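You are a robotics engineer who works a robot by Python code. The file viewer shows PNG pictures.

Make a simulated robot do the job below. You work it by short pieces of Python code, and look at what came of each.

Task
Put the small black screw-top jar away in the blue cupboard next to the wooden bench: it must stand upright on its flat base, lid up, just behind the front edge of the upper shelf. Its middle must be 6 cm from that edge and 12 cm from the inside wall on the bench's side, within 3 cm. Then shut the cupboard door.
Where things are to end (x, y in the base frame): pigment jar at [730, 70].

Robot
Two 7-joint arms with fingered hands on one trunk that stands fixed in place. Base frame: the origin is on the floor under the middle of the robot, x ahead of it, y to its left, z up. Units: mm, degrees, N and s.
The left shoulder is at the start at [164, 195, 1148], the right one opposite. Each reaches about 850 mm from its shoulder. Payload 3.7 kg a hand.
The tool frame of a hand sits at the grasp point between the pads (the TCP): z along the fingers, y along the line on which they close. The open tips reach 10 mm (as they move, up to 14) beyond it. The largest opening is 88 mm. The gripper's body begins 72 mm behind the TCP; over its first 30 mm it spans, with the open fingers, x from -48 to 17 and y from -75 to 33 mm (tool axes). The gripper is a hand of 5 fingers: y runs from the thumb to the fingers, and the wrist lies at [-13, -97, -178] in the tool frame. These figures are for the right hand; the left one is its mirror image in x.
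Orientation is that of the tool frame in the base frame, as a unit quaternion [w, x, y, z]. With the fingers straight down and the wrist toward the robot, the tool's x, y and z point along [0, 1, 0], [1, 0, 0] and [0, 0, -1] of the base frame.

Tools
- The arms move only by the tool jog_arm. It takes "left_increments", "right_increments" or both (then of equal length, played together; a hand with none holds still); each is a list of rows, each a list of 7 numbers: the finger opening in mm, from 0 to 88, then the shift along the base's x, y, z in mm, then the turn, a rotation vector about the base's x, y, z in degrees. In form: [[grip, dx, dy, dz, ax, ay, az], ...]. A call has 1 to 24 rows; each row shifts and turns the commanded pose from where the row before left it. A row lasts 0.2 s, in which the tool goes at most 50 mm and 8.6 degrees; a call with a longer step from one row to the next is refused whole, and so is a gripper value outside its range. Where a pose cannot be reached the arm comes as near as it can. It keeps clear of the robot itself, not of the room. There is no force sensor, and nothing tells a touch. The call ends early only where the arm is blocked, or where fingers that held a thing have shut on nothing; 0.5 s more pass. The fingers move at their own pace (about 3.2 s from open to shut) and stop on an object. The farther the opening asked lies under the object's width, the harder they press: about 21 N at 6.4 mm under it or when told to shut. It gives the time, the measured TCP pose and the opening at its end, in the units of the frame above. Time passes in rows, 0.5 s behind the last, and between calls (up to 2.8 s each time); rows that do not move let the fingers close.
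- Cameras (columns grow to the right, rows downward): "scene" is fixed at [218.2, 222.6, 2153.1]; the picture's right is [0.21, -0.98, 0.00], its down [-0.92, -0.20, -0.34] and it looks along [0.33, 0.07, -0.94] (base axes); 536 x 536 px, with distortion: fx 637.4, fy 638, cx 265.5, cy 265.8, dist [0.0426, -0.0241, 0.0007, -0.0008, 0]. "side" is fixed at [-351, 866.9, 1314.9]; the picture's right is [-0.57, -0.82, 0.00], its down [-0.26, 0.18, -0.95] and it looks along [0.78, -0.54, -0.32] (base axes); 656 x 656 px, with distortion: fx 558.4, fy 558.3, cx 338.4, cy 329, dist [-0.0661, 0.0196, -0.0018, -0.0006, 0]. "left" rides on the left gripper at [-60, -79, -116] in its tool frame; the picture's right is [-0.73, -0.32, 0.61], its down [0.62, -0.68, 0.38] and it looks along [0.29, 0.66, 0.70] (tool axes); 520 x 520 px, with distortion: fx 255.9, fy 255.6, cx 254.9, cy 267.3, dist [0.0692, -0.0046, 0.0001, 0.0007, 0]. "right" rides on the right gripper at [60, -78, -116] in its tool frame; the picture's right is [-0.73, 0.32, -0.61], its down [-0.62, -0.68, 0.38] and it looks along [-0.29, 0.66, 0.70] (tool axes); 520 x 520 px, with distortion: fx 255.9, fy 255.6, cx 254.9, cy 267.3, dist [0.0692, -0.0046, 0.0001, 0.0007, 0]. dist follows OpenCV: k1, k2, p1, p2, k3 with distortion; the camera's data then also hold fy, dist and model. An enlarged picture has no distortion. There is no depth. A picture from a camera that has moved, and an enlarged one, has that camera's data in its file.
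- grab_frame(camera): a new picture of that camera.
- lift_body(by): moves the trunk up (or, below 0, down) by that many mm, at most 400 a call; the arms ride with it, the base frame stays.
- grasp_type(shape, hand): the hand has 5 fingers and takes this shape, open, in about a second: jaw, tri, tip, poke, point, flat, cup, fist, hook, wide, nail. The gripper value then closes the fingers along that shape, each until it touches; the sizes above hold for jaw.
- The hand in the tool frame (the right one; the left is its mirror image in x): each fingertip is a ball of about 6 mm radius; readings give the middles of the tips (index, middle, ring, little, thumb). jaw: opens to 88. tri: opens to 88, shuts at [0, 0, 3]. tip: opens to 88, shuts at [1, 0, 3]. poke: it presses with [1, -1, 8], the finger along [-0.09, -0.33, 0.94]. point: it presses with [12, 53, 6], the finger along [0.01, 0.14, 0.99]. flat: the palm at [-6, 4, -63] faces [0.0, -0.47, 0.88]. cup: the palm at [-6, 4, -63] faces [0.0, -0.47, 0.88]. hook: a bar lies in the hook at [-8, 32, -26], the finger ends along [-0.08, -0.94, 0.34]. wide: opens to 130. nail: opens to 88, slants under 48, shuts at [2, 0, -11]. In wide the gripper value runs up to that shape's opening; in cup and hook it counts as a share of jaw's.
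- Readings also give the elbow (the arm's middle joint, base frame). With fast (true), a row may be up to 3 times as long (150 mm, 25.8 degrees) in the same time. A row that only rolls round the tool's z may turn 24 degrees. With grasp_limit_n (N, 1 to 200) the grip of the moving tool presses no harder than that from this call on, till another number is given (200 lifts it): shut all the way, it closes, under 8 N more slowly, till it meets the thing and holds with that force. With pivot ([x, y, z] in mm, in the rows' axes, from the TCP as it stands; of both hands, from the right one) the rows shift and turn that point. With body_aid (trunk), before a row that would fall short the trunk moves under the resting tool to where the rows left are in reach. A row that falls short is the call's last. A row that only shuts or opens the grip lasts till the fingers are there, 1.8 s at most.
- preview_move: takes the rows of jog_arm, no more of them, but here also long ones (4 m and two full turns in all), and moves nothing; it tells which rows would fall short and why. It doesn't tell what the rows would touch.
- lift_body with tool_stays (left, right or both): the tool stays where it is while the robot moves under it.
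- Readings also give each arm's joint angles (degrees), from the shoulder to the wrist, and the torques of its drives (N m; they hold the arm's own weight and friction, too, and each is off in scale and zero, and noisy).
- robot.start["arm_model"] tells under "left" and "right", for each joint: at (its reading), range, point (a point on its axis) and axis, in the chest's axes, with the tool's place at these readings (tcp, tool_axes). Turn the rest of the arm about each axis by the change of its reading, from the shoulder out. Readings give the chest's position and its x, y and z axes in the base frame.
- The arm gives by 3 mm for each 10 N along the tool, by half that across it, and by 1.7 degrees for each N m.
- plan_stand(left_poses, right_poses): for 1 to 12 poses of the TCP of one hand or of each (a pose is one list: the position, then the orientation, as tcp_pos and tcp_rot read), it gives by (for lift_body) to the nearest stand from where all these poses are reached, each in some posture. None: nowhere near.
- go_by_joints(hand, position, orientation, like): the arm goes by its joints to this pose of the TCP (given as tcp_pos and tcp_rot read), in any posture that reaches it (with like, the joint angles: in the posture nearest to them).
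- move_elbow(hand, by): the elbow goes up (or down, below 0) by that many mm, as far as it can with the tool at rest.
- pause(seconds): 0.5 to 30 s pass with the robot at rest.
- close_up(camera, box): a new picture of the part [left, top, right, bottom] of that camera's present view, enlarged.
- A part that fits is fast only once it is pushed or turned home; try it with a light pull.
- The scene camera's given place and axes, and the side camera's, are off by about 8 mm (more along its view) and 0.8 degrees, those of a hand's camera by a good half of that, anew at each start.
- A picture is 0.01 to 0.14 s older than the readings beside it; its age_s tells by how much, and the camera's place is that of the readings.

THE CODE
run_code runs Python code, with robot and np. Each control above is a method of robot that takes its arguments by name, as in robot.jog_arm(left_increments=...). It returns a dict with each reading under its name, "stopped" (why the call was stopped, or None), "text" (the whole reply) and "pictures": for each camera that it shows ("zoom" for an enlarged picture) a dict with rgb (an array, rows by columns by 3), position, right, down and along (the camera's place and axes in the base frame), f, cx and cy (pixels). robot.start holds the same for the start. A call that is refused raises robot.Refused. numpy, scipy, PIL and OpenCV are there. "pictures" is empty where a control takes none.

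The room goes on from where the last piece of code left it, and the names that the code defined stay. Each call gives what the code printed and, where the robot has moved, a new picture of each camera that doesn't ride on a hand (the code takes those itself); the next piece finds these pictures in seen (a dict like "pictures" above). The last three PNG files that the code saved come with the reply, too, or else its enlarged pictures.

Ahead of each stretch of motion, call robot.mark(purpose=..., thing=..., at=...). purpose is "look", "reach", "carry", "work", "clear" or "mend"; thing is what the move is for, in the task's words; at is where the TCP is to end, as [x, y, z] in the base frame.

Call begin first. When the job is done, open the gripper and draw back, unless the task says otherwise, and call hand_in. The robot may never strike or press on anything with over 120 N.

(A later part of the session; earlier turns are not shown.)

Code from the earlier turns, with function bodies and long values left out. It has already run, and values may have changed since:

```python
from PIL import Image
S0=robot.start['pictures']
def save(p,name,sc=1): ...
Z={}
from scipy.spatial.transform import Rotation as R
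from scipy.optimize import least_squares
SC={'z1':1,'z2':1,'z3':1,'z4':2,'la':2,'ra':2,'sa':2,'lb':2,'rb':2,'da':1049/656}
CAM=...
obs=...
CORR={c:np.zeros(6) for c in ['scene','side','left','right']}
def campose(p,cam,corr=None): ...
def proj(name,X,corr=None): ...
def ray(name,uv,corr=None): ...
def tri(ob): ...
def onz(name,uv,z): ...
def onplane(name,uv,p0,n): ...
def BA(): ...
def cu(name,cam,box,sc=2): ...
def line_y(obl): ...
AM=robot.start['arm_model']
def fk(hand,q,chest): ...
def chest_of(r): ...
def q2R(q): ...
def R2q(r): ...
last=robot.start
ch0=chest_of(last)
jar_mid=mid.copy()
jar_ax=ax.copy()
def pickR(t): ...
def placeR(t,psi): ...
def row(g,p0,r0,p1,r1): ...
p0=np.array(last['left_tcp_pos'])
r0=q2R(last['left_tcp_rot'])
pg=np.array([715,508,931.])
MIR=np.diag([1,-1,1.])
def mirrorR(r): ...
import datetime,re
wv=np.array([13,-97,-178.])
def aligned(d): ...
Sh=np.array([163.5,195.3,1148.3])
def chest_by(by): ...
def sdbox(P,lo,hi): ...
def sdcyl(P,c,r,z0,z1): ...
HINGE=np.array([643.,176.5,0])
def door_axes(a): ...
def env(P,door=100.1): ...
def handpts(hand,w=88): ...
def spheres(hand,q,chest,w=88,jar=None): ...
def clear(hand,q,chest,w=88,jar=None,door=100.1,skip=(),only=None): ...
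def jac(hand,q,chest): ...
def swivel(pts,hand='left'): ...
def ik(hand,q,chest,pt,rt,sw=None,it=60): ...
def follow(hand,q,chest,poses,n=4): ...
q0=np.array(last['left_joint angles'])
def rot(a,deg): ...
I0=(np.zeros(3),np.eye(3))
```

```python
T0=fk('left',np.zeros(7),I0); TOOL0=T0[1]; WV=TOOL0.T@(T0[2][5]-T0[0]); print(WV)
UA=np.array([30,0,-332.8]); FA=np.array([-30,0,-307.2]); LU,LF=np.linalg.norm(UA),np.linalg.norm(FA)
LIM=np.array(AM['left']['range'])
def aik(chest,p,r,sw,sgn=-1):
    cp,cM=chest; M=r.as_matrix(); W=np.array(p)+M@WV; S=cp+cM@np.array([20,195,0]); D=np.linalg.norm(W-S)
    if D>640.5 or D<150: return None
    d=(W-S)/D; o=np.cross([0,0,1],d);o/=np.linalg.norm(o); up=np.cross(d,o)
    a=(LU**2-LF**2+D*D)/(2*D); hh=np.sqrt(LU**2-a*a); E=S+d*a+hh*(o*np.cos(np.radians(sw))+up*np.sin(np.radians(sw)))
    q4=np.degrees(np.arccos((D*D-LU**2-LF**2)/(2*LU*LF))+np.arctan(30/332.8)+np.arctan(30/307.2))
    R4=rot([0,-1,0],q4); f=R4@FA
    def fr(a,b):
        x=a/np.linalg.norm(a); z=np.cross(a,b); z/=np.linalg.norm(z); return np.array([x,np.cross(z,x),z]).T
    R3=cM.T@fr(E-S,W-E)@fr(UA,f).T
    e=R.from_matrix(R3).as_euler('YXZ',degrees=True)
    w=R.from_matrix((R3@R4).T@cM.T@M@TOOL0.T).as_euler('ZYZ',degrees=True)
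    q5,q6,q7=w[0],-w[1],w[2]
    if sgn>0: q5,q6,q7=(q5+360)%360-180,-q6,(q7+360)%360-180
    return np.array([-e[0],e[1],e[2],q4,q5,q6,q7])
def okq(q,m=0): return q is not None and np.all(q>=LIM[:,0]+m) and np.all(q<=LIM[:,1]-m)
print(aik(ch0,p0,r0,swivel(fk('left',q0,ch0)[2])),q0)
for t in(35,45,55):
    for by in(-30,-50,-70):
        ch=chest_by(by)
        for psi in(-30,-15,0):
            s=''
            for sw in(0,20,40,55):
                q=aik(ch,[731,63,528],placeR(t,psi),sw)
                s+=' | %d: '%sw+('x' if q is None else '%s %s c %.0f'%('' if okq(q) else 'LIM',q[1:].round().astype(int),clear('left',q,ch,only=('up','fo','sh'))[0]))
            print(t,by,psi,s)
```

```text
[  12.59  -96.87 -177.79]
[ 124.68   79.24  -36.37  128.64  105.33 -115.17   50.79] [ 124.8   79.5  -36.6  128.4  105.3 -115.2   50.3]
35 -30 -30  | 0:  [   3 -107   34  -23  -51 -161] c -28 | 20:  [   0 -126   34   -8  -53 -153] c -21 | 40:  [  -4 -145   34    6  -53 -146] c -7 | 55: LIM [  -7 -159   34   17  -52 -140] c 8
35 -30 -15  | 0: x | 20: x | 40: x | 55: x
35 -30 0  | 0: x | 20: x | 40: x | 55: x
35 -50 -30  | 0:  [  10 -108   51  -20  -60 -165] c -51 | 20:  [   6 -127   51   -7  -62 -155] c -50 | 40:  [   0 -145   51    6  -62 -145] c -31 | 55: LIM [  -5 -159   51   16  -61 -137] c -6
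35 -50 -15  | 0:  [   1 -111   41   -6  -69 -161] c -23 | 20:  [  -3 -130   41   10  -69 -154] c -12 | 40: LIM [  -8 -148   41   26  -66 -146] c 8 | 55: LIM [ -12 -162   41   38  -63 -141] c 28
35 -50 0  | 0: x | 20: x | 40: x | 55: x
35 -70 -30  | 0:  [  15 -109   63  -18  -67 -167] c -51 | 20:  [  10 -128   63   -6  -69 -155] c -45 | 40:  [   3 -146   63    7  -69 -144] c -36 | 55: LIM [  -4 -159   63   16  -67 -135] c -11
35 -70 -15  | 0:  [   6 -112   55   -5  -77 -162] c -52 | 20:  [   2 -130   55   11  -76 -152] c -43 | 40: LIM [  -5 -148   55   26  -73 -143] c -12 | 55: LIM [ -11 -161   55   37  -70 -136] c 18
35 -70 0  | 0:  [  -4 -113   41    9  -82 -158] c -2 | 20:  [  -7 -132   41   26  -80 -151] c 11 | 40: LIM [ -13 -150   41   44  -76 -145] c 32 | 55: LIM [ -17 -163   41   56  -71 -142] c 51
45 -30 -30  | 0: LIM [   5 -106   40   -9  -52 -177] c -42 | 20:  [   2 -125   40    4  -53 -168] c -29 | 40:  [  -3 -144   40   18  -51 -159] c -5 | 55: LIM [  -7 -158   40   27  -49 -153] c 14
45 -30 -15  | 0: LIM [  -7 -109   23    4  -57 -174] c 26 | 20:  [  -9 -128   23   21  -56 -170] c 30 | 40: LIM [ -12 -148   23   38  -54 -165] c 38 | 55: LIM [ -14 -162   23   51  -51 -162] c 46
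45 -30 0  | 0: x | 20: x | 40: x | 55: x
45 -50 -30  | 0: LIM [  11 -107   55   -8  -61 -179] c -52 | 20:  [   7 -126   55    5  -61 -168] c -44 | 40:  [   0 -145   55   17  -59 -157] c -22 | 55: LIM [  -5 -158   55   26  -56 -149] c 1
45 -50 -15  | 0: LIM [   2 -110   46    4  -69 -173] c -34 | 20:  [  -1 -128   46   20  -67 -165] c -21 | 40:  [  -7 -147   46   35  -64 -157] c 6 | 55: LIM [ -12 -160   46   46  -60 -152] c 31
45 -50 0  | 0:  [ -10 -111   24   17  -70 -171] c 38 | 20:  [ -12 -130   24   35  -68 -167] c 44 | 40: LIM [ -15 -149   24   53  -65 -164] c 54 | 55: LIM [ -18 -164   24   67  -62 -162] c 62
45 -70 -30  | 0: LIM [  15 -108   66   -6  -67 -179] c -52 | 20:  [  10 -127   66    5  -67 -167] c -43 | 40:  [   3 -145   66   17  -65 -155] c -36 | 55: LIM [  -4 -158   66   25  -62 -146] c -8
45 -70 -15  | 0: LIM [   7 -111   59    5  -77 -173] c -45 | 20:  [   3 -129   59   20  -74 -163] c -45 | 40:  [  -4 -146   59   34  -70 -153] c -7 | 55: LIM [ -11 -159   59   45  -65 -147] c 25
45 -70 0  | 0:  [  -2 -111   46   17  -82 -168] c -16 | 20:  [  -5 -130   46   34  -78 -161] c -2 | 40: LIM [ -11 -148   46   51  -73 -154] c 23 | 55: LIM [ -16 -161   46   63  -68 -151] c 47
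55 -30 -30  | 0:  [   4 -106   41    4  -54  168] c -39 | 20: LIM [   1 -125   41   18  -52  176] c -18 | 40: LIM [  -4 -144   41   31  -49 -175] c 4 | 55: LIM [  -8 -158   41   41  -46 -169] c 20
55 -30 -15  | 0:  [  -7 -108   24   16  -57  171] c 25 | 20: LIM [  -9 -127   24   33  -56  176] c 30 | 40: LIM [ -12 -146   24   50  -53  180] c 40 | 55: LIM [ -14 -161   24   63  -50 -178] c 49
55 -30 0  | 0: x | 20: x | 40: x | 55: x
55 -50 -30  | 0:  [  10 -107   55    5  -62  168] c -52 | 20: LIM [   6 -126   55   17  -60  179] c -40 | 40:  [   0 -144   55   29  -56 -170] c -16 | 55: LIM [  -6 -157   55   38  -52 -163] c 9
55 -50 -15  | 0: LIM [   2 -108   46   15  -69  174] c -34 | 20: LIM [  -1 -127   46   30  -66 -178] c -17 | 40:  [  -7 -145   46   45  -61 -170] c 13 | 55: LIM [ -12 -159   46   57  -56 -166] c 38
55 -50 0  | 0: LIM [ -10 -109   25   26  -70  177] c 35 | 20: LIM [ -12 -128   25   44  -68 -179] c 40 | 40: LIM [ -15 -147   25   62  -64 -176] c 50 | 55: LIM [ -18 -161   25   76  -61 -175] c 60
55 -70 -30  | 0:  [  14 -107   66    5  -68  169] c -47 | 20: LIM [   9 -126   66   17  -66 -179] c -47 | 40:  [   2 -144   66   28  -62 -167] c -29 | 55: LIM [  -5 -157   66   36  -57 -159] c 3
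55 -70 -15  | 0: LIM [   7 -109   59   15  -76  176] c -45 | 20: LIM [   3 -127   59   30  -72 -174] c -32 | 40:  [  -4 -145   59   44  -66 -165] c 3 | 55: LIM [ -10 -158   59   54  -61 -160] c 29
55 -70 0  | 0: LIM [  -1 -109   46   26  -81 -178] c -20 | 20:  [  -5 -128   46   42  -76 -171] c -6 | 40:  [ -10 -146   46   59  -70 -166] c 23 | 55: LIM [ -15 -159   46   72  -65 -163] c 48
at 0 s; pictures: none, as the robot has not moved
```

```python
pr0=np.array(last['right_tcp_pos']); rr0=q2R(last['right_tcp_rot'])
for t in(45,55,65,75):
    for yy in(505,490):
        P=[716,yy,935]
        print(t,yy,robot.plan_stand(right_poses=[P+R2q(pickR(t))])['text'], robot.preview_move(right_increments=[row(88,pr0,rr0,P,pickR(t))])['text'].split('\n')[0])
ShR=Sh*[1,-1,1]
for d in([1,0,0.],[.3,-.6,-.74]):
    d=np.array(d)/np.linalg.norm(d); out=[]
    for L in range(840,1020,10):
        rr=mirrorR(aligned(d*[1,-1,1]))
        tx=robot.preview_move(right_increments=[row(88,pr0,rr0,ShR+d*L,rr)])['text']
        m=re.search(r'moved by (-?[\d.]+)',tx)
        out.append((L,m and m.group(1),robot.plan_stand(right_poses=[list(ShR+d*L)+R2q(rr)])['by']))
    print(d,out)
```

```text
45 505 by: None right hand would fall short: row 1 (row 1: joint 2 at its end (1 is at the shoulder); short by 169.0 mm and 11.0 degrees; no clear posture reaches the last pose from here; with body_aid the robot looks for a place from which the rows are in reach)
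45 490 by: None right hand would fall short: row 1 (row 1: joint 2 at its end (1 is at the shoulder); short by 152.0 mm and 10.0 degrees; no clear posture reaches the last pose from here; with body_aid the robot looks for a place from which the rows are in reach)
55 505 by: None right hand would fall short: row 1 (row 1: joint 2 at its end (1 is at the shoulder); short by 148.0 mm and 12.0 degrees; no clear posture reaches the last pose from here; with body_aid the robot looks for a place from which the rows are in reach)
55 490 by: None right hand would fall short: row 1 (row 1: joint 2 at its end (1 is at the shoulder); short by 130.0 mm and 11.0 degrees; no clear posture reaches the last pose from here; with body_aid the robot looks for a place from which the rows are in reach)
65 505 by: None right hand would fall short: row 1 (row 1: joint 2 at its end (1 is at the shoulder); short by 130.0 mm and 13.0 degrees; no clear posture reaches the last pose from here; with body_aid the robot looks for a place from which the rows are in reach)
65 490 by: None right hand would fall short: row 1 (row 1: joint 2 at its end (1 is at the shoulder); short by 114.0 mm and 12.0 degrees; no clear posture reaches the last pose from here; with body_aid the robot looks for a place from which the rows are in reach)
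75 505 by: None right hand would fall short: row 1 (row 1: joint 2 at its end (1 is at the shoulder); short by 119.0 mm and 14.0 degrees; no clear posture reaches the last pose from here; with body_aid the robot looks for a place from which the rows are in reach)
75 490 by: None right hand would fall short: row 1 (row 1: joint 2 at its end (1 is at the shoulder); short by 104.0 mm and 13.0 degrees; no clear posture reaches the last pose from here; with body_aid the robot looks for a place from which the rows are in reach)
[1. 0. 0.] [(840, None, -100.0), (850, '-100.0', -100.0), (860, '-100.0', -100.0), (870, '-100.0', -100.0), (880, '-150.0', -100.0), (890, '-100.0', None), (900, '-100.0', None), (910, '-100.0', None), (920, '-150.0', None), (930, '-150.0', None), (940, None, None), (950, None, None), (960, None, None), (970, None, None), (980, None, None), (990, None, None), (1000, None, None), (1010, None, None)]
[ 0.3  -0.6  -0.74] [(840, None, -100.0), (850, '-50.0', -100.0), (860, '-100.0', -100.0), (870, '-100.0', -100.0), (880, '-100.0', -100.0), (890, '-100.0', -100.0), (900, '-150.0', -100.0), (910, '-150.0', -100.0), (920, '-150.0', None), (930, '-150.0', None), (940, '-100.0', None), (950, '-150.0', None), (960, '-150.0', None), (970, '-150.0', None), (980, '-150.0', None), (990, None, None), (1000, None, None), (1010, None, None)]
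at 0 s; pictures: scene, side
```

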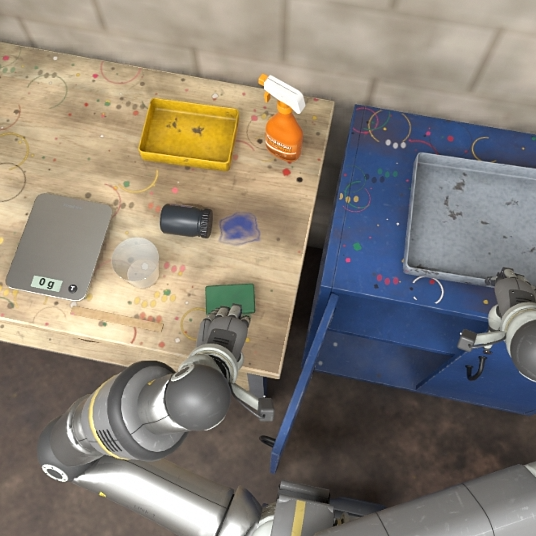

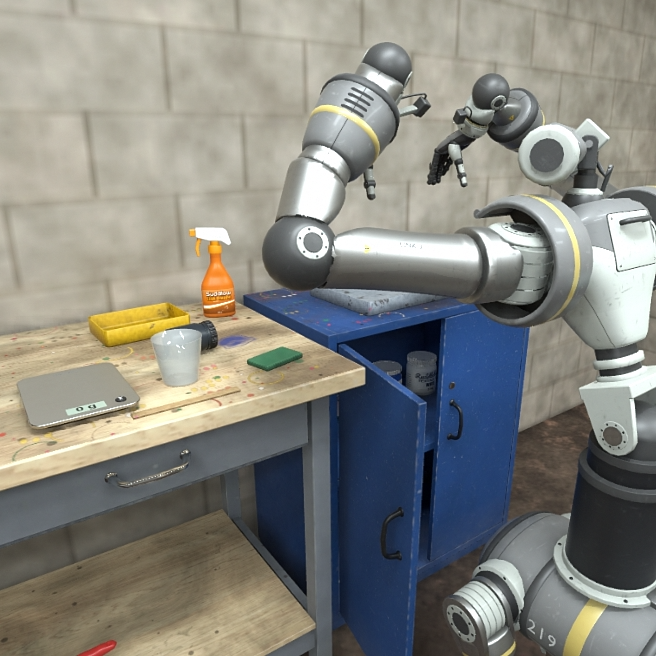

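```python
from scipy.interpolate import CubicSpline, PchipInterpolator
from scipy.spatial.transform import RotationSpline
def path(wps,vmax=42,wmax=7.6,n=None):
    P=np.array([w[0] for w in wps],float); Rs=R.concatenate([w[1] for w in wps])
    seg=[max(np.linalg.norm(P[i+1]-P[i])/vmax,np.degrees((Rs[i+1]*Rs[i].inv()).magnitude())/wmax,1e-3) for i in range(len(P)-1)]
    s=np.concatenate([[0],np.cumsum(seg)]); fp=PchipInterpolator(s,P)
    Q=Rs.as_quat()
    for i in range(1,len(Q)):
        if Q[i]@Q[i-1]<0: Q[i]*=-1
    fq=PchipInterpolator(s,Q); fr=lambda x:R.from_quat(fq(x))
    ss=np.linspace(0,s[-1],600); pp=fp(ss); rr=fr(ss)
    c=np.concatenate([[0],np.cumsum(np.maximum(np.linalg.norm(np.diff(pp,axis=0),axis=1)/vmax,np.degrees((rr[1:]*rr[:-1].inv()).magnitude())/wmax))])
    N=n or int(np.ceil(c[-1]+1.6)); N=max(N,2)
    v=np.minimum(1,np.minimum(np.arange(N)+1,N-np.arange(N))*.4); u=np.cumsum(v)/v.sum()*c[-1]
    sx=np.interp(u,c,ss); return [(fp(x),fr(x)) for x in sx]
def rows(start,poses,g):
    out=[];p,r=start
    for i,(p1,r1) in enumerate(poses): out.append(row(g if np.isscalar(g) else g[i],p,r,p1,r1)); p,r=p1,r1
    return out
def RP(t,hd): return mirrorR(placeR(t,-hd))
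TL=35
jar_base=jar_mid-jar_ax*37.5
pg=jar_base+jar_ax*43; pg[2]=928; rg=pickR(TL)
ppre=pg+np.array([0,-30,75.])
A=path([(p0,r0),(ppre,rg)]); print(len(A),pg)
fa=follow('left',q0,ch0,A+[(pg,rg)]); qg=fa[-1][0]; print(qg,min(clear('left',q,ch0,skip=[('bench','h')]) for q,e in fa),clear('left',qg,ch0))
for hd in(-30,-45,-60,-75):
  for Pd in([700,130,948.],):
    B=path([(pg,rg),(pg+[0,-15,55],rg),(np.array(Pd)+[0,15,45],placeR(TL,hd)),(Pd,placeR(TL,hd))])
    fb=follow('left',qg,ch0,B); print(hd,len(B),np.degrees((placeR(TL,hd)*rg.inv()).magnitude()),fb[-1],swivel(fk('left',fb[-1][0],ch0)[2]),min(clear('left',q,ch0,only=('up','fo')) for q,e in fb))
    print(robot.preview_move(left_increments=rows((p0,r0),[(pg,rg)]+B,88))['text'].split('\n')[0])
qr0=np.array(last['right_joint angles'])
for t in(30,40):
  for hd in(45,60,75):
    Pd=np.array([700,130,950.]); rr=RP(t,hd)
    C=path([(pr0,rr0),(Pd-rr.apply([0,0,80]),rr),(Pd,rr)])
    fc=follow('right',qr0,ch0,C); print('R',t,hd,len(C),fc[-1],swivel(fk('right',fc[-1][0],ch0)[2],'right'),min(clear('right',q,ch0) for q,e in fc),robot.preview_move(right_increments=rows((pr0,rr0),C,88))['text'].split('\n')[0])
    for by in(-70,-90,-110):
        print('    ',by,[aik(chest_by(by),[731,-63,530],placeR(t,-hd),sw) for sw in(-30,0)])
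```

```text
12 [714.58 508.74 928.  ]
[ 89.18  64.1  -68.48  84.92  34.72 -67.23  20.59] (39.1, 'cup', 'h16') (11.5, 'bench', 'h0')
-30 19 102.82423785972252 (array([ 67.94,  38.48, -56.45, 118.61,   0.02, -87.38, 136.82]), np.float64(5.416556653874838e-05)) -29.50859148352372 (42.1, 'bench', 'fo0.45')
every row is in reach
-45 18 97.11601223533428 (array([ 65.08,  45.03, -51.96, 119.07,   9.26, -69.34, 126.96]), np.float64(5.6779118985829205e-05)) -27.05804517522591 (44.7, 'bench', 'fo0.60')
every row is in reach
-60 17 92.94794411014256 (array([ 63.72,  49.7 , -48.28, 115.69,  23.89, -51.87, 111.46]), np.float64(5.119618470616665e-05)) -24.7328778886336 (49.2, 'bench', 'fo0.60')
every row is in reach
-75 17 90.54706088761839 (array([ 66.22,  52.56, -48.71, 108.84,  48.3 , -38.37,  86.21]), np.float64(3.996935542437801e-05)) -21.785313083259435 (48.9, 'pad', 'fo0.72')
every row is in reach
R 30 45 15 (array([ 109.05,    7.45, -106.69,   97.53, -164.  ,   81.33,   -4.89]), np.float64(4.7953684841291633e-05)) 9.345102984711854 (10.2, 'gtray', 'h9') every row is in reach
     -70 [array([  70.4 ,    2.8 ,  -86.84,   48.79,  -44.64,  -49.37, -174.04]), array([  81.99,    0.57, -114.82,   48.79,  -25.32,  -56.71, -160.97])]
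     -90 [array([  74.47,    7.59,  -87.9 ,   60.74,  -40.43,  -55.12, -179.53]), array([  88.71,    4.61, -115.77,   60.74,  -22.7 ,  -63.35, -164.05])]
     -110 [array([ 78.8 ,  11.17, -89.03,  70.37, -37.59, -60.34, 176.7 ]), array([  95.1 ,    7.45, -116.82,   70.37,  -20.74,  -69.08, -166.12])]
R 30 60 14 (array([ 129.57,    3.51, -131.35,  100.45, -162.73,   57.5 ,   16.11]), np.float64(6.076630172098813e-05)) 40.790041288732056 (-8.8, 'gtray', 'h13') every row is in reach
     -70 [array([  69.27,    8.07,  -80.93,   51.18,  -57.55,  -31.85, -173.54]), array([  81.67,    6.89, -109.95,   51.18,  -42.1 ,  -42.11, -159.24])]
     -90 [array([ 72.75,  12.91, -81.72,  62.89, -49.29, -36.44, 177.31]), array([  87.92,   11.24, -111.01,   62.89,  -37.06,  -47.58, -165.13])]
     -110 [array([ 76.56,  16.68, -82.58,  72.48, -43.97, -40.97, 171.32]), array([  94.  ,   14.49, -112.15,   72.48,  -33.59,  -52.55, -169.13])]
R 30 75 13 (array([  82.3 ,   21.4 ,  -72.36,   98.65, -164.  ,   49.24,  -56.83]), np.float64(0.02155541853769033)) -24.647271335721285 (-9.9, 'gtray', 'h13') right hand would fall short: row 13 (row 13: joint 5 at its end (1 is at the shoulder); short by 14.0 mm and 0.0 degrees; another posture of the arm reaches the last pose; with body_aid the robot looks for a place from which the rows are in reach)
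     -70 [array([  69.53,    9.67,  -74.86,   47.1 ,  -93.04,  -14.11, -148.39]), array([  81.1 ,    9.72, -104.6 ,   47.1 ,  -70.46,  -26.32, -143.28])]
     -90 [array([  72.2 ,   15.12,  -75.2 ,   59.97,  -65.87,  -15.89, -175.96]), array([  87.  ,   15.03, -105.51,   59.97,  -57.63,  -29.66, -157.07])]
     -110 [array([ 75.31,  19.3 , -75.58,  70.19, -50.29, -19.49, 168.2 ]), array([  92.74,   19.  , -106.51,   70.19,  -49.39,  -33.39, -165.96])]
R 40 45 14 (array([  97.73,    7.64,  -89.27,   95.05, -164.  ,   87.33,  -28.44]), np.float64(6.908548051120582e-05)) -9.791333191436422 (11.0, 'gtray', 'h13') every row is in reach
     -70 [array([ 72.56,   3.65, -86.34,  53.78, -29.66, -52.07, 168.12]), array([  85.29,    1.36, -114.03,   53.78,  -12.35,  -57.12, -175.88])]
     -90 [array([ 76.71,   7.81, -87.28,  64.6 , -27.01, -58.23, 164.9 ]), array([  91.81,    4.86, -114.84,   64.6 ,  -10.62,  -63.6 , -177.22])]
     -110 [array([ 81.09,  11.  , -88.27,  73.6 , -25.14, -63.77, 162.68]), array([  98.09,    7.41, -115.71,   73.6 ,   -9.17,  -69.29, -178.04])]
R 40 60 13 (array([  93.82,   14.26,  -84.11,   98.49, -164.  ,   72.65,  -42.17]), np.float64(8.85815064439741e-08)) -14.270988829282347 (3.6, 'gtray', 'h14') every row is in reach
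     -70 [array([ 71.28,   8.99, -81.3 ,  56.74, -34.75, -35.41, 160.44]), array([  84.94,    7.64, -110.09,   56.74,  -24.36,  -42.74, -179.27])]
     -90 [array([ 74.99,  13.18, -82.04,  67.29, -30.33, -41.07, 155.66]), array([  91.12,   11.36, -111.04,   67.29,  -21.25,  -48.63,  177.56])]
     -110 [array([ 78.98,  16.52, -82.85,  76.21, -27.42, -46.29, 152.55]), array([  97.17,   14.21, -112.04,   76.21,  -18.97,  -53.92,  175.44])]
R 40 75 12 (array([  83.94,   17.14,  -70.45,   97.83, -158.57,   59.72,  -67.13]), np.float64(5.498590399151987e-05)) -26.93992491279478 (4.3, 'gtray', 'h14') every row is in reach
     -70 [array([ 71.03,  11.33, -75.84,  54.37, -37.18, -16.06, 151.88]), array([  84.34,   11.17, -105.52,   54.37,  -40.32,  -25.21, -176.59])]
     -90 [array([ 74.13,  15.92, -76.22,  65.55, -27.42, -21.79, 142.14]), array([  90.23,   15.56, -106.39,   65.55,  -32.5 ,  -30.48,  175.36])]
     -110 [array([ 77.57,  19.59, -76.66,  74.87, -22.57, -27.08, 137.39]), array([  96.02,   18.98, -107.32,   74.87,  -27.66,  -35.37,  170.5 ])]
at 0 s; pictures: scene, side
```

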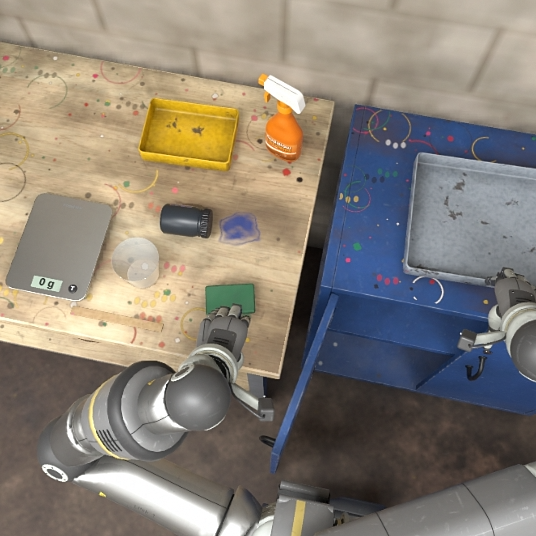

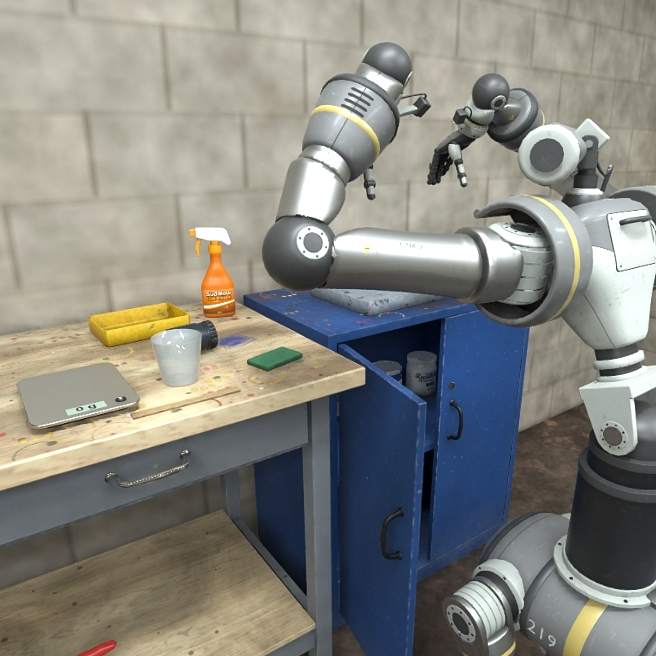

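```python
def RA(t,ah): # right hand, tilt t, heading of the hand's own axis
    return RP(t,ah+np.degrees(np.arctan2(.6,.8*np.cos(np.radians(t)))))
def aikR(ch,p,r,sw,sgn=1): return aik((ch[0]*[1,-1,1],MIR@ch[1]@MIR),np.array(p)*[1,-1,1],mirrorR(r),sw,sgn)
print(aikR(ch0,pr0,rr0,swivel(fk('right',qr0,ch0)[2],'right')),swivel(fk('right',qr0,ch0)[2],'right'))
for t in(55,70,90,105):
    for by in(-50,-80):
        ch=chest_by(by)
        for ah in(20,40,55,70,85):
            s=''
            for sw in(-45,-20,5):
                q=aikR(ch,[731,63,542],RA(t,ah),sw)
                s+=' | %d: '%sw+('x' if q is None else '%s %s %s'%('' if okq(q) else 'LIM',q[3:].round().astype(int),clear('right',q,ch,skip=[('shelf','h')])[:2]))
            print(t,by,ah,s)
```

```text
[ 131.58   26.59  -60.5   110.92  -98.58  115.12 -101.81] -9.854753087458121
55 -50 20  | -45: LIM [ 51 171  28 -75] (62.5, 'door') | -20: LIM [ 51 173  29 -51] (62.4, 'door') | 5: LIM [ 51 176  30 -29] (59.0, 'rdoor')
55 -50 40  | -45:  [  44 -133   17 -144] (37.8, 'rdoor') | -20:  [  44 -141   10 -113] (30.0, 'rdoor') | 5: LIM [ 44 173   6 -44] (26.4, 'rdoor')
55 -50 55  | -45:  [ 27 -85  26 155] (15.4, 'rdoor') | -20:  [ 27 -55  20 150] (12.0, 'rdoor') | 5:  [ 27 -16  16 134] (10.8, 'rdoor')
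55 -50 70  | -45: x | -20: x | 5: x
55 -50 85  | -45: x | -20: x | 5: x
55 -80 20  | -45: LIM [ 68 173  37 -76] (62.4, 'door') | -20: LIM [ 68 175  39 -53] (49.9, 'rdoor') | 5: LIM [ 68 178  40 -30] (38.9, 'rdoor')
55 -80 40  | -45:  [  63 -151   25 -125] (28.4, 'rdoor') | -20:  [  63 -161   20  -92] (16.2, 'rdoor') | 5: LIM [ 63 179  17 -49] (5.2, 'rdoor')
55 -80 55  | -45:  [  54 -114   28 -172] (1.7, 'rdoor') | -20:  [  54 -100   17 -163] (-7.7, 'rdoor') | 5:  [  54  -76    5 -165] (-16.4, 'rdoor')
55 -80 70  | -45:  [ 39 -91  39 154] (-12.2, 'rdoor') | -20:  [ 39 -65  31 151] (-21.5, 'rdoor') | 5:  [ 39 -30  24 139] (-25.0, 'rdoor')
55 -80 85  | -45: x | -20: x | 5: x
70 -50 20  | -45: LIM [  49 -173   34 -107] (47.3, 'door') | -20: LIM [  49 -167   32  -87] (47.2, 'door') | 5:  [  49 -161   29  -67] (47.2, 'door')
70 -50 40  | -45:  [  43 -139   27 -156] (44.5, 'rdoor') | -20:  [  43 -131   20 -139] (35.0, 'rdoor') | 5:  [  43 -128   12 -118] (30.0, 'rdoor')
70 -50 55  | -45:  [  29 -106   30  159] (30.3, 'rdoor') | -20:  [ 29 -83  23 160] (24.4, 'rdoor') | 5:  [ 29 -52  17 153] (22.1, 'rdoor')
70 -50 70  | -45: x | -20: x | 5: x
70 -50 85  | -45: x | -20: x | 5: x
70 -80 20  | -45: LIM [  66 -174   44 -104] (47.3, 'door') | -20: LIM [  66 -168   42  -84] (43.1, 'rdoor') | 5:  [  66 -164   39  -63] (36.0, 'rdoor')
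70 -80 40  | -45:  [  62 -149   36 -143] (32.3, 'rdoor') | -20:  [  62 -146   28 -121] (15.2, 'rdoor') | 5:  [  62 -150   21  -95] (7.2, 'rdoor')
70 -80 55  | -45: LIM [  55 -126   36 -177] (12.5, 'rdoor') | -20:  [  55 -113   26 -165] (-1.8, 'rdoor') | 5:  [  55 -100   15 -156] (-7.5, 'rdoor')
70 -80 70  | -45:  [  43 -106   43  153] (1.5, 'rdoor') | -20:  [ 43 -84  33 154] (-7.2, 'rdoor') | 5:  [ 43 -55  24 147] (-8.4, 'rdoor')
70 -80 85  | -45: x | -20: x | 5: x
90 -50 20  | -45: LIM [  45 -166   38 -143] (39.6, 'door') | -20:  [  45 -156   34 -127] (39.5, 'door') | 5:  [  45 -147   30 -111] (39.5, 'door')
90 -50 40  | -45: LIM [  40 -140   32  176] (57.1, 'rdoor') | -20:  [  40 -128   25 -171] (48.3, 'rdoor') | 5:  [  40 -117   18 -158] (37.4, 'ctop')
90 -50 55  | -45:  [  31 -116   33  140] (45.4, 'rdoor') | -20:  [ 31 -95  27 144] (39.7, 'rdoor') | 5:  [ 31 -69  20 141] (32.5, 'ctop')
90 -50 70  | -45: x | -20: x | 5: x
90 -50 85  | -45: x | -20: x | 5: x
90 -80 20  | -45: LIM [  63 -168   48 -139] (39.6, 'door') | -20:  [  63 -160   45 -121] (39.5, 'door') | 5:  [  63 -152   39 -102] (39.5, 'door')
90 -80 40  | -45: LIM [  60 -149   41 -172] (41.2, 'rdoor') | -20:  [  60 -142   34 -155] (26.6, 'rdoor') | 5:  [  60 -137   25 -135] (22.1, 'rdoor')
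90 -80 55  | -45:  [  55 -131   41  159] (26.2, 'rdoor') | -20:  [  55 -118   31  171] (13.5, 'rdoor') | 5: LIM [  55 -105   20 -179] (10.6, 'rdoor')
90 -80 70  | -45:  [  47 -115   46  132] (17.8, 'rdoor') | -20:  [ 47 -95  36 136] (8.8, 'rdoor') | 5:  [ 47 -70  26 133] (6.7, 'rdoor')
90 -80 85  | -45:  [  33 -103   53  107] (23.3, 'rdoor') | -20:  [ 33 -79  46 107] (19.1, 'rdoor') | 5:  [ 33 -52  39 102] (16.4, 'rdoor')
105 -50 20  | -45: LIM [  45 -171   36 -162] (53.5, 'door') | -20:  [  45 -161   34 -145] (53.5, 'door') | 5:  [  45 -153   30 -128] (49.9, 'ctop')
105 -50 40  | -45:  [  44 -144   30  157] (57.6, 'wall') | -20: LIM [  44 -135   24  173] (54.2, 'rdoor') | 5:  [  44 -130   17 -168] (43.3, 'ctop')
105 -50 55  | -45:  [  38 -119   32  120] (48.1, 'rdoor') | -20:  [  38 -100   24  126] (39.9, 'rdoor') | 5:  [ 38 -76  16 125] (37.0, 'rdoor')
105 -50 70  | -45:  [ 23 -97  39  85] (41.3, 'rdoor') | -20:  [ 23 -72  34  85] (38.1, 'rdoor') | 5:  [ 23 -43  30  80] (33.6, 'ctop')
105 -50 85  | -45: x | -20: x | 5: x
105 -80 20  | -45: LIM [  63 -172   47 -159] (53.5, 'door') | -20: LIM [  63 -164   44 -140] (53.5, 'door') | 5:  [  63 -157   40 -121] (45.2, 'ctop')
105 -80 40  | -45:  [  63 -152   39  167] (49.5, 'rdoor') | -20: LIM [  63 -147   33 -173] (34.0, 'rdoor') | 5:  [  63 -146   25 -150] (28.5, 'rdoor')
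105 -80 55  | -45:  [  59 -132   39  137] (31.8, 'rdoor') | -20:  [  59 -122   29  151] (17.3, 'rdoor') | 5:  [  59 -114   18  166] (12.9, 'rdoor')
105 -80 70  | -45:  [  52 -115   44  109] (18.1, 'rdoor') | -20:  [ 52 -96  33 114] (6.4, 'rdoor') | 5:  [ 52 -72  22 112] (4.0, 'rdoor')
105 -80 85  | -45:  [  41 -103   52   85] (14.4, 'rdoor') | -20:  [ 41 -80  43  85] (7.6, 'rdoor') | 5:  [ 41 -52  35  80] (6.0, 'rdoor')
at 0 s; pictures: none, as the robot has not moved
```

```python
from PIL import ImageDraw
def overlay(name,lines,out=None,pts=()):
    p=Z[name]; im=Image.fromarray(np.asarray(p['rgb']).astype(np.uint8)); im=im.resize((int(round(im.width*SC[name])),int(round(im.height*SC[name]))),Image.LANCZOS); d=ImageDraw.Draw(im)
    for L in lines: d.line([tuple(u) for u in proj(name,np.array(L))],fill=(255,40,40),width=1)
    for X in pts:
        u=proj(name,np.array(X)); d.ellipse([u[0]-4,u[1]-4,u[0]+4,u[1]+4],outline=(0,255,0))
    im.save(out or name+'.png')
cu('hr','side',[405,90,515,200],1.6)
T=lambda v: pr0+rr0.apply(v)
g=[[T([5,y,z]) for z in(-100,10)] for y in range(-60,61,20)]+[[T([5,y,z]) for y in(-60,60)] for z in range(-100,1,20)]
overlay('hr',g,pts=[T(v) for v in last['right_fingertips']])
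```

```text
at 0 s; pictures: hr.png
```

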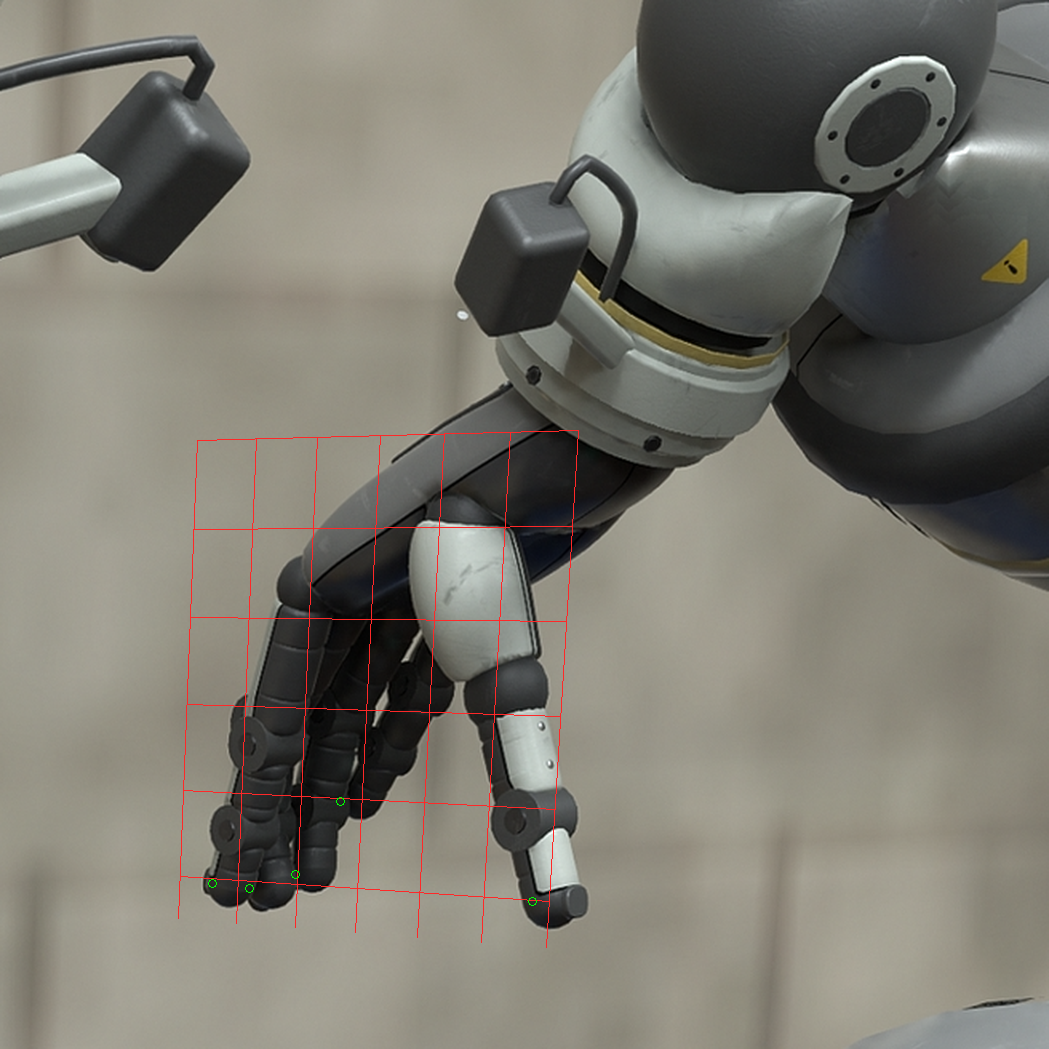

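```python
for t in(60,70,80,90):
    for by in(-30,-50,-75,-100):
        ch=chest_by(by)
        for ah in(15,25,35):
            s=''
            for sw in(-45,-20,5):
                q=aikR(ch,[729,63,582],RA(t,ah),sw)
                if q is None: s+=' | x'; continue
                C_,r_,nm_=spheres('right',q,ch); e_=env(C_)
                s+=' | %d: '%sw+'%s %s top %.0f rd %.0f'%('   ' if okq(q) else 'LIM',q[3:].round().astype(int),(e_['ctop']-r_).min(),(e_['rdoor']-r_).min())
            print(t,by,ah,s)
cu('hs','scene',[170,280,290,430]); cu('hs2','scene',[440,255,536,385])
TLf=lambda v: p0+r0.apply(v)
overlay('hs',[],pts=[TLf(v) for v in last['left_fingertips']]+[campose(S0['left'],'left')[0]]); overlay('hs2',[],pts=[T(v) for v in last['right_fingertips']]+[campose(S0['right'],'right')[0]])
print(proj('hr',campose(S0['right'],'right')[0]),proj('hr',S0['right']['position']))
```

```text
60 -30 15  | -45: LIM [ 53 176  36 -81] top 88 rd 87 | -20: LIM [  53 -178   36  -61] top 75 rd 75 | 5: LIM [  53 -172   35  -42] top 57 rd 68
60 -30 25  | -45: LIM [  51 -171   28 -101] top 81 rd 68 | -20: LIM [  51 -170   26  -77] top 69 rd 59 | 5: LIM [  51 -171   25  -51] top 51 rd 51
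60 -30 35  | -45:     [  47 -149   24 -130] top 73 rd 50 | -20:     [  47 -150   18 -104] top 61 rd 41 | 5:     [  47 -161   14  -69] top 44 rd 36
60 -50 15  | -45: LIM [ 64 177  42 -81] top 92 rd 81 | -20: LIM [  64 -177   42  -61] top 76 rd 63 | 5: LIM [  64 -172   41  -40] top 52 rd 54
60 -50 25  | -45: LIM [  63 -173   35  -99] top 87 rd 62 | -20: LIM [  63 -171   33  -75] top 71 rd 47 | 5: LIM [  63 -172   31  -50] top 47 rd 37
60 -50 35  | -45:     [  60 -156   30 -122] top 79 rd 43 | -20:     [  60 -158   25  -96] top 63 rd 32 | 5: LIM [  60 -166   21  -64] top 40 rd 22
60 -75 15  | -45: LIM [ 75 177  50 -81] top 97 rd 72 | -20: LIM [  75 -177   50  -60] top 77 rd 50 | 5: LIM [  75 -171   48  -39] top 47 rd 40
60 -75 25  | -45: LIM [  74 -174   42  -97] top 92 rd 55 | -20: LIM [  74 -172   40  -73] top 72 rd 35 | 5: LIM [  74 -171   38  -49] top 43 rd 23
60 -75 35  | -45:     [  72 -160   37 -116] top 85 rd 36 | -20:     [  72 -161   32  -91] top 66 rd 20 | 5: LIM [  72 -167   28  -61] top 38 rd 7
60 -100 15  | -45: LIM [ 85 178  56 -81] top 101 rd 63 | -20: LIM [  85 -176   56  -60] top 77 rd 39 | 5: LIM [  85 -170   54  -39] top 44 rd 26
60 -100 25  | -45: LIM [  84 -174   49  -95] top 97 rd 49 | -20: LIM [  84 -172   47  -72] top 74 rd 24 | 5: LIM [  84 -171   44  -48] top 41 rd 11
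60 -100 35  | -45:     [  82 -162   43 -112] top 91 rd 30 | -20:     [  82 -163   38  -87] top 69 rd 10 | 5: LIM [  82 -168   34  -59] top 36 rd -5
70 -30 15  | -45: LIM [  50 -175   39 -101] top 68 rd 85 | -20: LIM [  50 -166   37  -83] top 56 rd 72 | 5:     [  50 -159   34  -65] top 40 rd 66
70 -30 25  | -45:     [  49 -164   33 -120] top 62 rd 69 | -20:     [  49 -158   30 -100] top 50 rd 57 | 5:     [  49 -154   25  -79] top 35 rd 51
70 -30 35  | -45:     [  46 -147   30 -143] top 55 rd 53 | -20:     [  46 -140   24 -125] top 44 rd 44 | 5:     [  46 -138   17 -103] top 29 rd 38
70 -50 15  | -45: LIM [  62 -176   46 -100] top 73 rd 75 | -20: LIM [  62 -167   44  -81] top 57 rd 59 | 5:     [  62 -160   40  -62] top 35 rd 53
70 -50 25  | -45: LIM [  61 -166   40 -116] top 68 rd 61 | -20:     [  61 -161   36  -96] top 53 rd 45 | 5:     [  61 -158   32  -74] top 30 rd 37
70 -50 35  | -45:     [  58 -153   36 -136] top 61 rd 46 | -20:     [  58 -148   30 -116] top 47 rd 31 | 5:     [  58 -148   23  -92] top 24 rd 23
70 -75 15  | -45: LIM [  73 -176   53  -99] top 78 rd 65 | -20: LIM [  73 -168   51  -79] top 59 rd 46 | 5:     [  73 -161   47  -59] top 30 rd 37
70 -75 25  | -45: LIM [  73 -168   47 -113] top 74 rd 52 | -20:     [  73 -162   43  -93] top 55 rd 32 | 5:     [  73 -160   38  -70] top 26 rd 23
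70 -75 35  | -45:     [  71 -157   43 -131] top 68 rd 37 | -20:     [  71 -153   37 -110] top 49 rd 18 | 5:     [  71 -153   30  -85] top 22 rd 8
70 -100 15  | -45: LIM [  83 -176   60  -97] top 83 rd 56 | -20: LIM [  83 -168   58  -78] top 60 rd 35 | 5:     [  83 -161   53  -57] top 27 rd 20
70 -100 25  | -45: LIM [  83 -168   54 -111] top 79 rd 43 | -20:     [  83 -163   50  -90] top 57 rd 20 | 5:     [  83 -160   44  -68] top 24 rd 10
70 -100 35  | -45:     [  81 -159   49 -127] top 74 rd 29 | -20:     [  81 -155   43 -105] top 52 rd 6 | 5:     [  81 -156   35  -81] top 21 rd -4
80 -30 15  | -45: LIM [  47 -170   41 -120] top 54 rd 85 | -20:     [  47 -159   38 -104] top 42 rd 74 | 5:     [  47 -149   34  -88] top 29 rd 70
80 -30 25  | -45:     [  46 -160   36 -137] top 49 rd 72 | -20:     [  46 -150   32 -121] top 38 rd 61 | 5:     [  46 -143   26 -104] top 24 rd 56
80 -30 35  | -45:     [  43 -146   33 -159] top 42 rd 59 | -20:     [  43 -136   27 -144] top 32 rd 49 | 5:     [  43 -127   20 -128] top 19 rd 45
80 -50 15  | -45: LIM [  59 -171   48 -118] top 59 rd 75 | -20:     [  59 -161   45 -101] top 44 rd 60 | 5:     [  59 -152   40  -83] top 23 rd 56
80 -50 25  | -45:     [  59 -162   43 -133] top 55 rd 62 | -20:     [  59 -154   39 -115] top 40 rd 47 | 5:     [  59 -148   33  -96] top 19 rd 41
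80 -50 35  | -45:     [  57 -151   40 -152] top 49 rd 49 | -20:     [  57 -143   33 -134] top 35 rd 35 | 5:     [  57 -138   25 -115] top 14 rd 29
80 -75 15  | -45: LIM [  71 -171   56 -116] top 64 rd 64 | -20:     [  71 -162   52  -98] top 46 rd 47 | 5:     [  71 -154   47  -80] top 18 rd 36
80 -75 25  | -45: LIM [  71 -164   51 -130] top 61 rd 51 | -20:     [  71 -157   46 -111] top 42 rd 33 | 5:     [  71 -151   39  -91] top 15 rd 26
80 -75 35  | -45:     [  69 -155   47 -146] top 56 rd 39 | -20:     [  69 -148   40 -127] top 38 rd 21 | 5:     [  69 -145   32 -106] top 11 rd 14
80 -100 15  | -45: LIM [  81 -172   63 -114] top 69 rd 55 | -20:     [  81 -162   59  -96] top 47 rd 35 | 5:     [  81 -154   52  -77] top 16 rd 19
80 -100 25  | -45: LIM [  81 -165   57 -128] top 66 rd 42 | -20:     [  81 -158   52 -108] top 45 rd 22 | 5:     [  81 -153   45  -88] top 13 rd 8
80 -100 35  | -45:     [  79 -157   53 -142] top 62 rd 30 | -20:     [  79 -150   46 -123] top 41 rd 9 | 5:     [  79 -148   37 -101] top 10 rd -1
90 -30 15  | -45: LIM [  45 -168   41 -137] top 46 rd 90 | -20:     [  45 -156   38 -123] top 36 rd 80 | 5:     [  45 -145   34 -108] top 24 rd 77
90 -30 25  | -45:     [  44 -159   37 -154] top 43 rd 77 | -20:     [  44 -148   33 -139] top 32 rd 67 | 5:     [  44 -139   27 -123] top 20 rd 64
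90 -30 35  | -45: LIM [  42 -146   35 -174] top 37 rd 65 | -20:     [  42 -135   29 -160] top 28 rd 56 | 5:     [  42 -124   21 -147] top 15 rd 52
90 -50 15  | -45: LIM [  57 -169   49 -135] top 52 rd 79 | -20:     [  57 -159   46 -119] top 37 rd 66 | 5:     [  57 -149   40 -102] top 18 rd 61
90 -50 25  | -45:     [  57 -161   45 -150] top 49 rd 66 | -20:     [  57 -152   40 -133] top 35 rd 53 | 5:     [  57 -145   33 -115] top 14 rd 49
90 -50 35  | -45:     [  56 -151   41 -167] top 44 rd 54 | -20:     [  56 -142   35 -151] top 31 rd 41 | 5:     [  56 -136   27 -133] top 10 rd 36
90 -75 15  | -45: LIM [  70 -170   57 -133] top 58 rd 68 | -20:     [  70 -160   53 -115] top 39 rd 52 | 5:     [  70 -151   47  -98] top 13 rd 40
90 -75 25  | -45:     [  70 -163   52 -146] top 55 rd 56 | -20:     [  70 -155   47 -128] top 37 rd 39 | 5:     [  70 -148   40 -109] top 10 rd 29
90 -75 35  | -45:     [  68 -154   49 -162] top 51 rd 44 | -20:     [  68 -147   41 -144] top 33 rd 27 | 5:     [  68 -142   33 -124] top 6 rd 20
90 -100 15  | -45: LIM [  80 -170   64 -131] top 63 rd 59 | -20:     [  80 -160   59 -113] top 41 rd 36 | 5:     [  80 -152   52  -95] top 10 rd 20
90 -100 25  | -45: LIM [  80 -164   59 -144] top 61 rd 46 | -20:     [  80 -156   53 -125] top 39 rd 27 | 5:     [  80 -150   45 -106] top 8 rd 12
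90 -100 35  | -45:     [  79 -156   55 -158] top 58 rd 34 | -20:     [  79 -149   47 -139] top 36 rd 15 | 5:     [  79 -145   38 -119] top 5 rd 2
[483.36 353.44] [469.08 348.67]
at 0 s; pictures: hs.png, hs2.png
```

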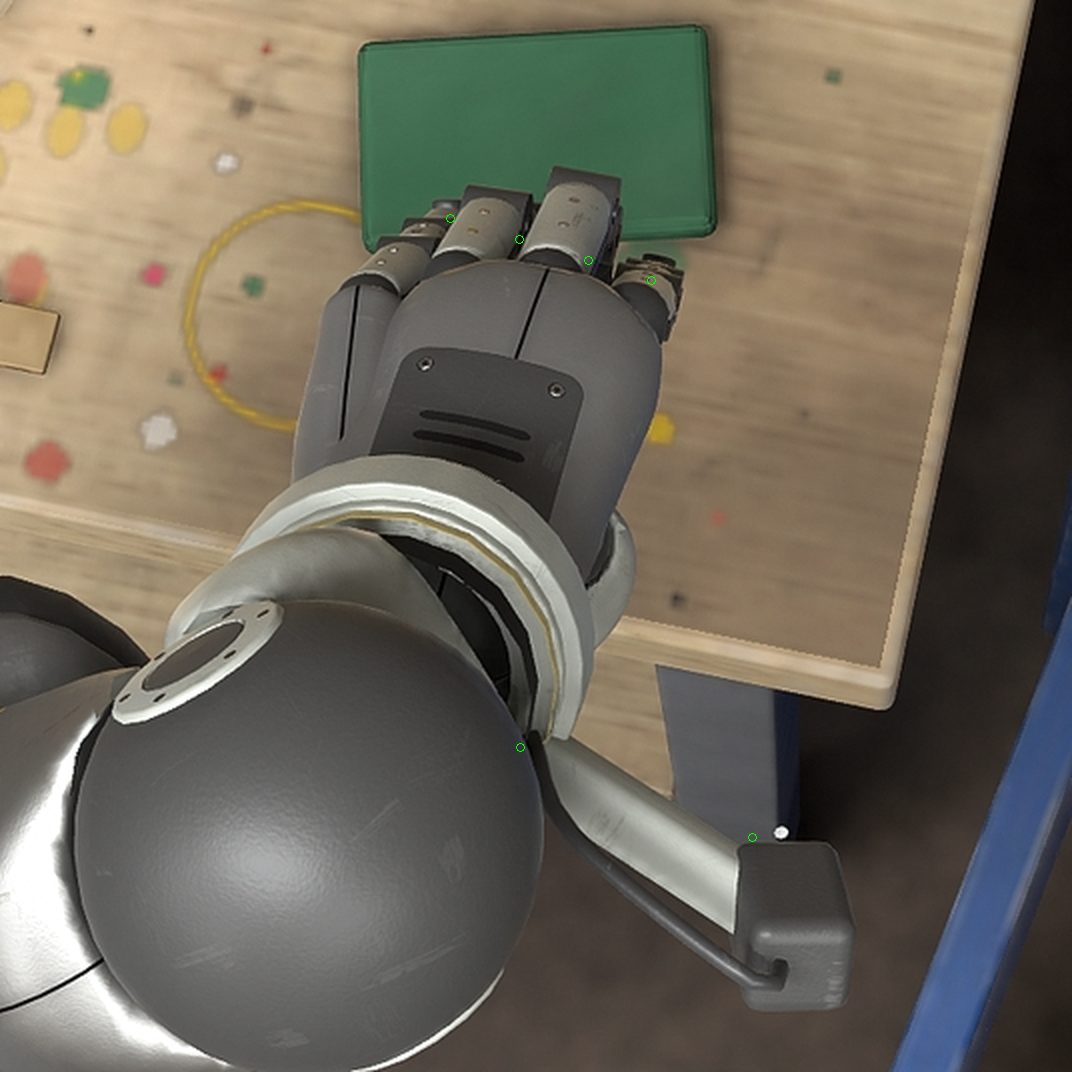

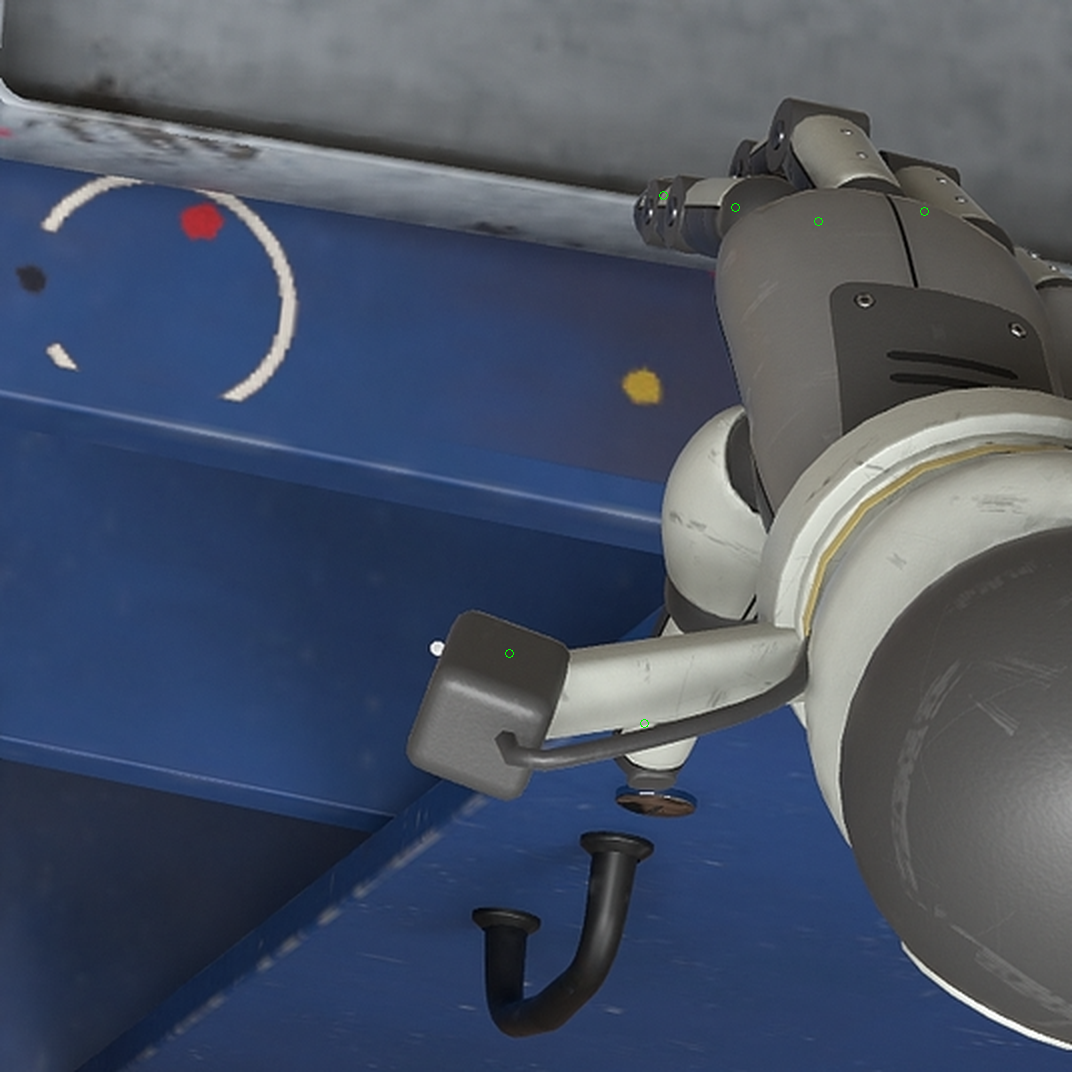

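```python
FIX=[('hr',(229,886),T([5,49,2])),('hr',(552,905),T([0,-50,1])),('hr',(315,873),T([-23,50,0]))]
def BA(verbose=True):
    cams=list(CORR); keys=list(obs)
    x0=np.concatenate([np.concatenate([CORR[c] for c in cams])]+[tri(obs[k]) for k in keys])
    def res(x):
        corr={c:x[6*i:6*i+6] for i,c in enumerate(cams)}; P=x[24:].reshape(-1,3); r=[]
        for c in cams:
            s=1 if c in('scene','side') else .55
            r+=list(corr[c][:3]/(np.array([4.5,4.5,7])*s))+list(corr[c][3:]/(.5*s))
        for k,X in zip(keys,P):
            for n,uv in obs[k].items(): r+=list((proj(n,X,corr)-uv)/SIG.get(n,1.3))
        for n,uv,X in FIX: r+=list((proj(n,X,corr)-uv)/4)
        for pre in('c_','b_'):
            zs=np.array([X[2] for k,X in zip(keys,P) if k.startswith(pre)]); r+=list((zs-zs.mean())/.5)
        return np.array(r)
    s=least_squares(res,x0)
    for i,c in enumerate(cams): CORR[c]=s.x[6*i:6*i+6]; print(c,CORR[c])
    PT={k:X for k,X in zip(keys,s.x[24:].reshape(-1,3))}
    for k,X in PT.items():
        if verbose or k in('c_seam','b_p2','b_red'): print(k,X,max(np.linalg.norm(proj(n,X)-uv) for n,uv in obs[k].items()).round(1))
    return PT
SIG={}
PT=BA(False)
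def jarpose():
    zb=np.mean([X[2] for k,X in PT.items() if k.startswith('b_')]); zc=zb+31.6
    a1,a2,b1,b2=[onz('sb',u,zc) for u in[(302,311),(683,358),(252,716),(630,764)]]
    ax=(a2+b2-a1-b1);ax/=np.linalg.norm(ax); return (a1+a2+b1+b2)/4,ax,zb
jar_mid,jar_ax,zb=jarpose(); print(jar_mid,jar_ax,zb)
jar_base=jar_mid-jar_ax*37.5
pg=jar_base+jar_ax*43-[0,0,5]; rg=pickR(TL); ppre=pg+np.array([0,-30,70.])
def pose(h,r=None):
    r=r or last; return np.array(r[h+'_tcp_pos']),q2R(r[h+'_tcp_rot'])
def show(r,hs=('left','right')):
    global last; last=r
    print('stopped',r['stopped'],'t',r['time_s'],'chest',r['chest position'])
    for h in hs: print(h,r[h+'_tcp_pos'],r[h+'_tcp_rot'],'w',r[h+'_gripper_width'],'q',r[h+'_joint angles'],'elbow',r[h+'_elbow'],'sw %.0f'%swivel(fk(h,r[h+'_joint angles'],chest_of(r))[2],h))
A=path([(p0,r0),(ppre,rg)]); rw=rows((p0,r0),A,88)
print(robot.preview_move(left_increments=rw)['text']); print('model',follow('left',q0,ch0,A)[-1])
robot.mark(purpose='reach',thing='small black screw-top jar',at=[float(v) for v in pg])
r=robot.jog_arm(left_increments=rw); show(r)
def gf(name,cam,sc=2):
    z=robot.grab_frame(camera=cam)['pictures'][cam]; Z[name]=z; SC[name]=sc; CAM[name]=cam; save(z,name+'.png',sc); return z
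def jarlines(base,ax):
    ax=np.array(ax,float); u=np.cross(ax,[1,0,0]);u/=np.linalg.norm(u);v=np.cross(ax,u); a=np.linspace(0,2*np.pi,49)[:,None]
    return [base+ax*h+rr*(np.cos(a)*u+np.sin(a)*v) for h,rr in[(0,25.5),(7.5,31.6),(67.5,31.6),(86,30.6),(98.5,30.6)]]
cu('l1','left',[0,0,520,520]); overlay('l1',jarlines(jar_base,jar_ax),pts=[X for k,X in PT.items() if k.startswith('b_')])
```

```text
scene [-3.05  1.56  8.39  0.31 -0.2   0.29]
side [ 0.64 -3.12 -1.98  0.05  0.12  0.4 ]
left [-4.85  0.64  6.56 -0.19 -0.31 -0.15]
right [ 1.52  0.03  3.54  0.15 -0.02 -0.18]
c_seam [646.07 182.41 903.83] 1.3
b_red [888.28 325.16 904.85] 0.6
b_p2 [619.5  508.99 904.93] 1.0
[716.5  517.25 936.5 ] [ 0.07 -1.    0.  ] 904.9039298976045
every row is in reach
left fingertips at the last pose, as now bent (base frame): [[766.0, 484.0, 997.0], [767.0, 496.0, 1004.0], [766.0, 505.0, 1015.0], [764.0, 507.0, 1035.0], [667.0, 480.0, 1001.0]]
model (array([ 96.39,  62.79, -66.12,  88.7 ,  37.79, -77.61,  16.98]), np.float64(1.2295452157576185e-07))
stopped None t 2.9 chest [145.0, 0.3, 1155.9]
left [716.4, 483.3, 1003.2] [-0.222, 0.65, 0.698, 0.205] w 87.9 q [95.3, 62.6, -64.3, 88.6, 37.4, -78.2, 16.3] elbow [335.2, 475.9, 1106.7] sw -13
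right [541.1, -39.5, 1237.1] [0.0, 0.707, 0.707, -0.001] w 87.4 q [131.6, 26.7, -60.5, 111.1, -98.5, 115.0, -101.8] elbow [451.2, -322.5, 1263.6] sw -10
at 3 s; pictures: scene, side, l1.png
```

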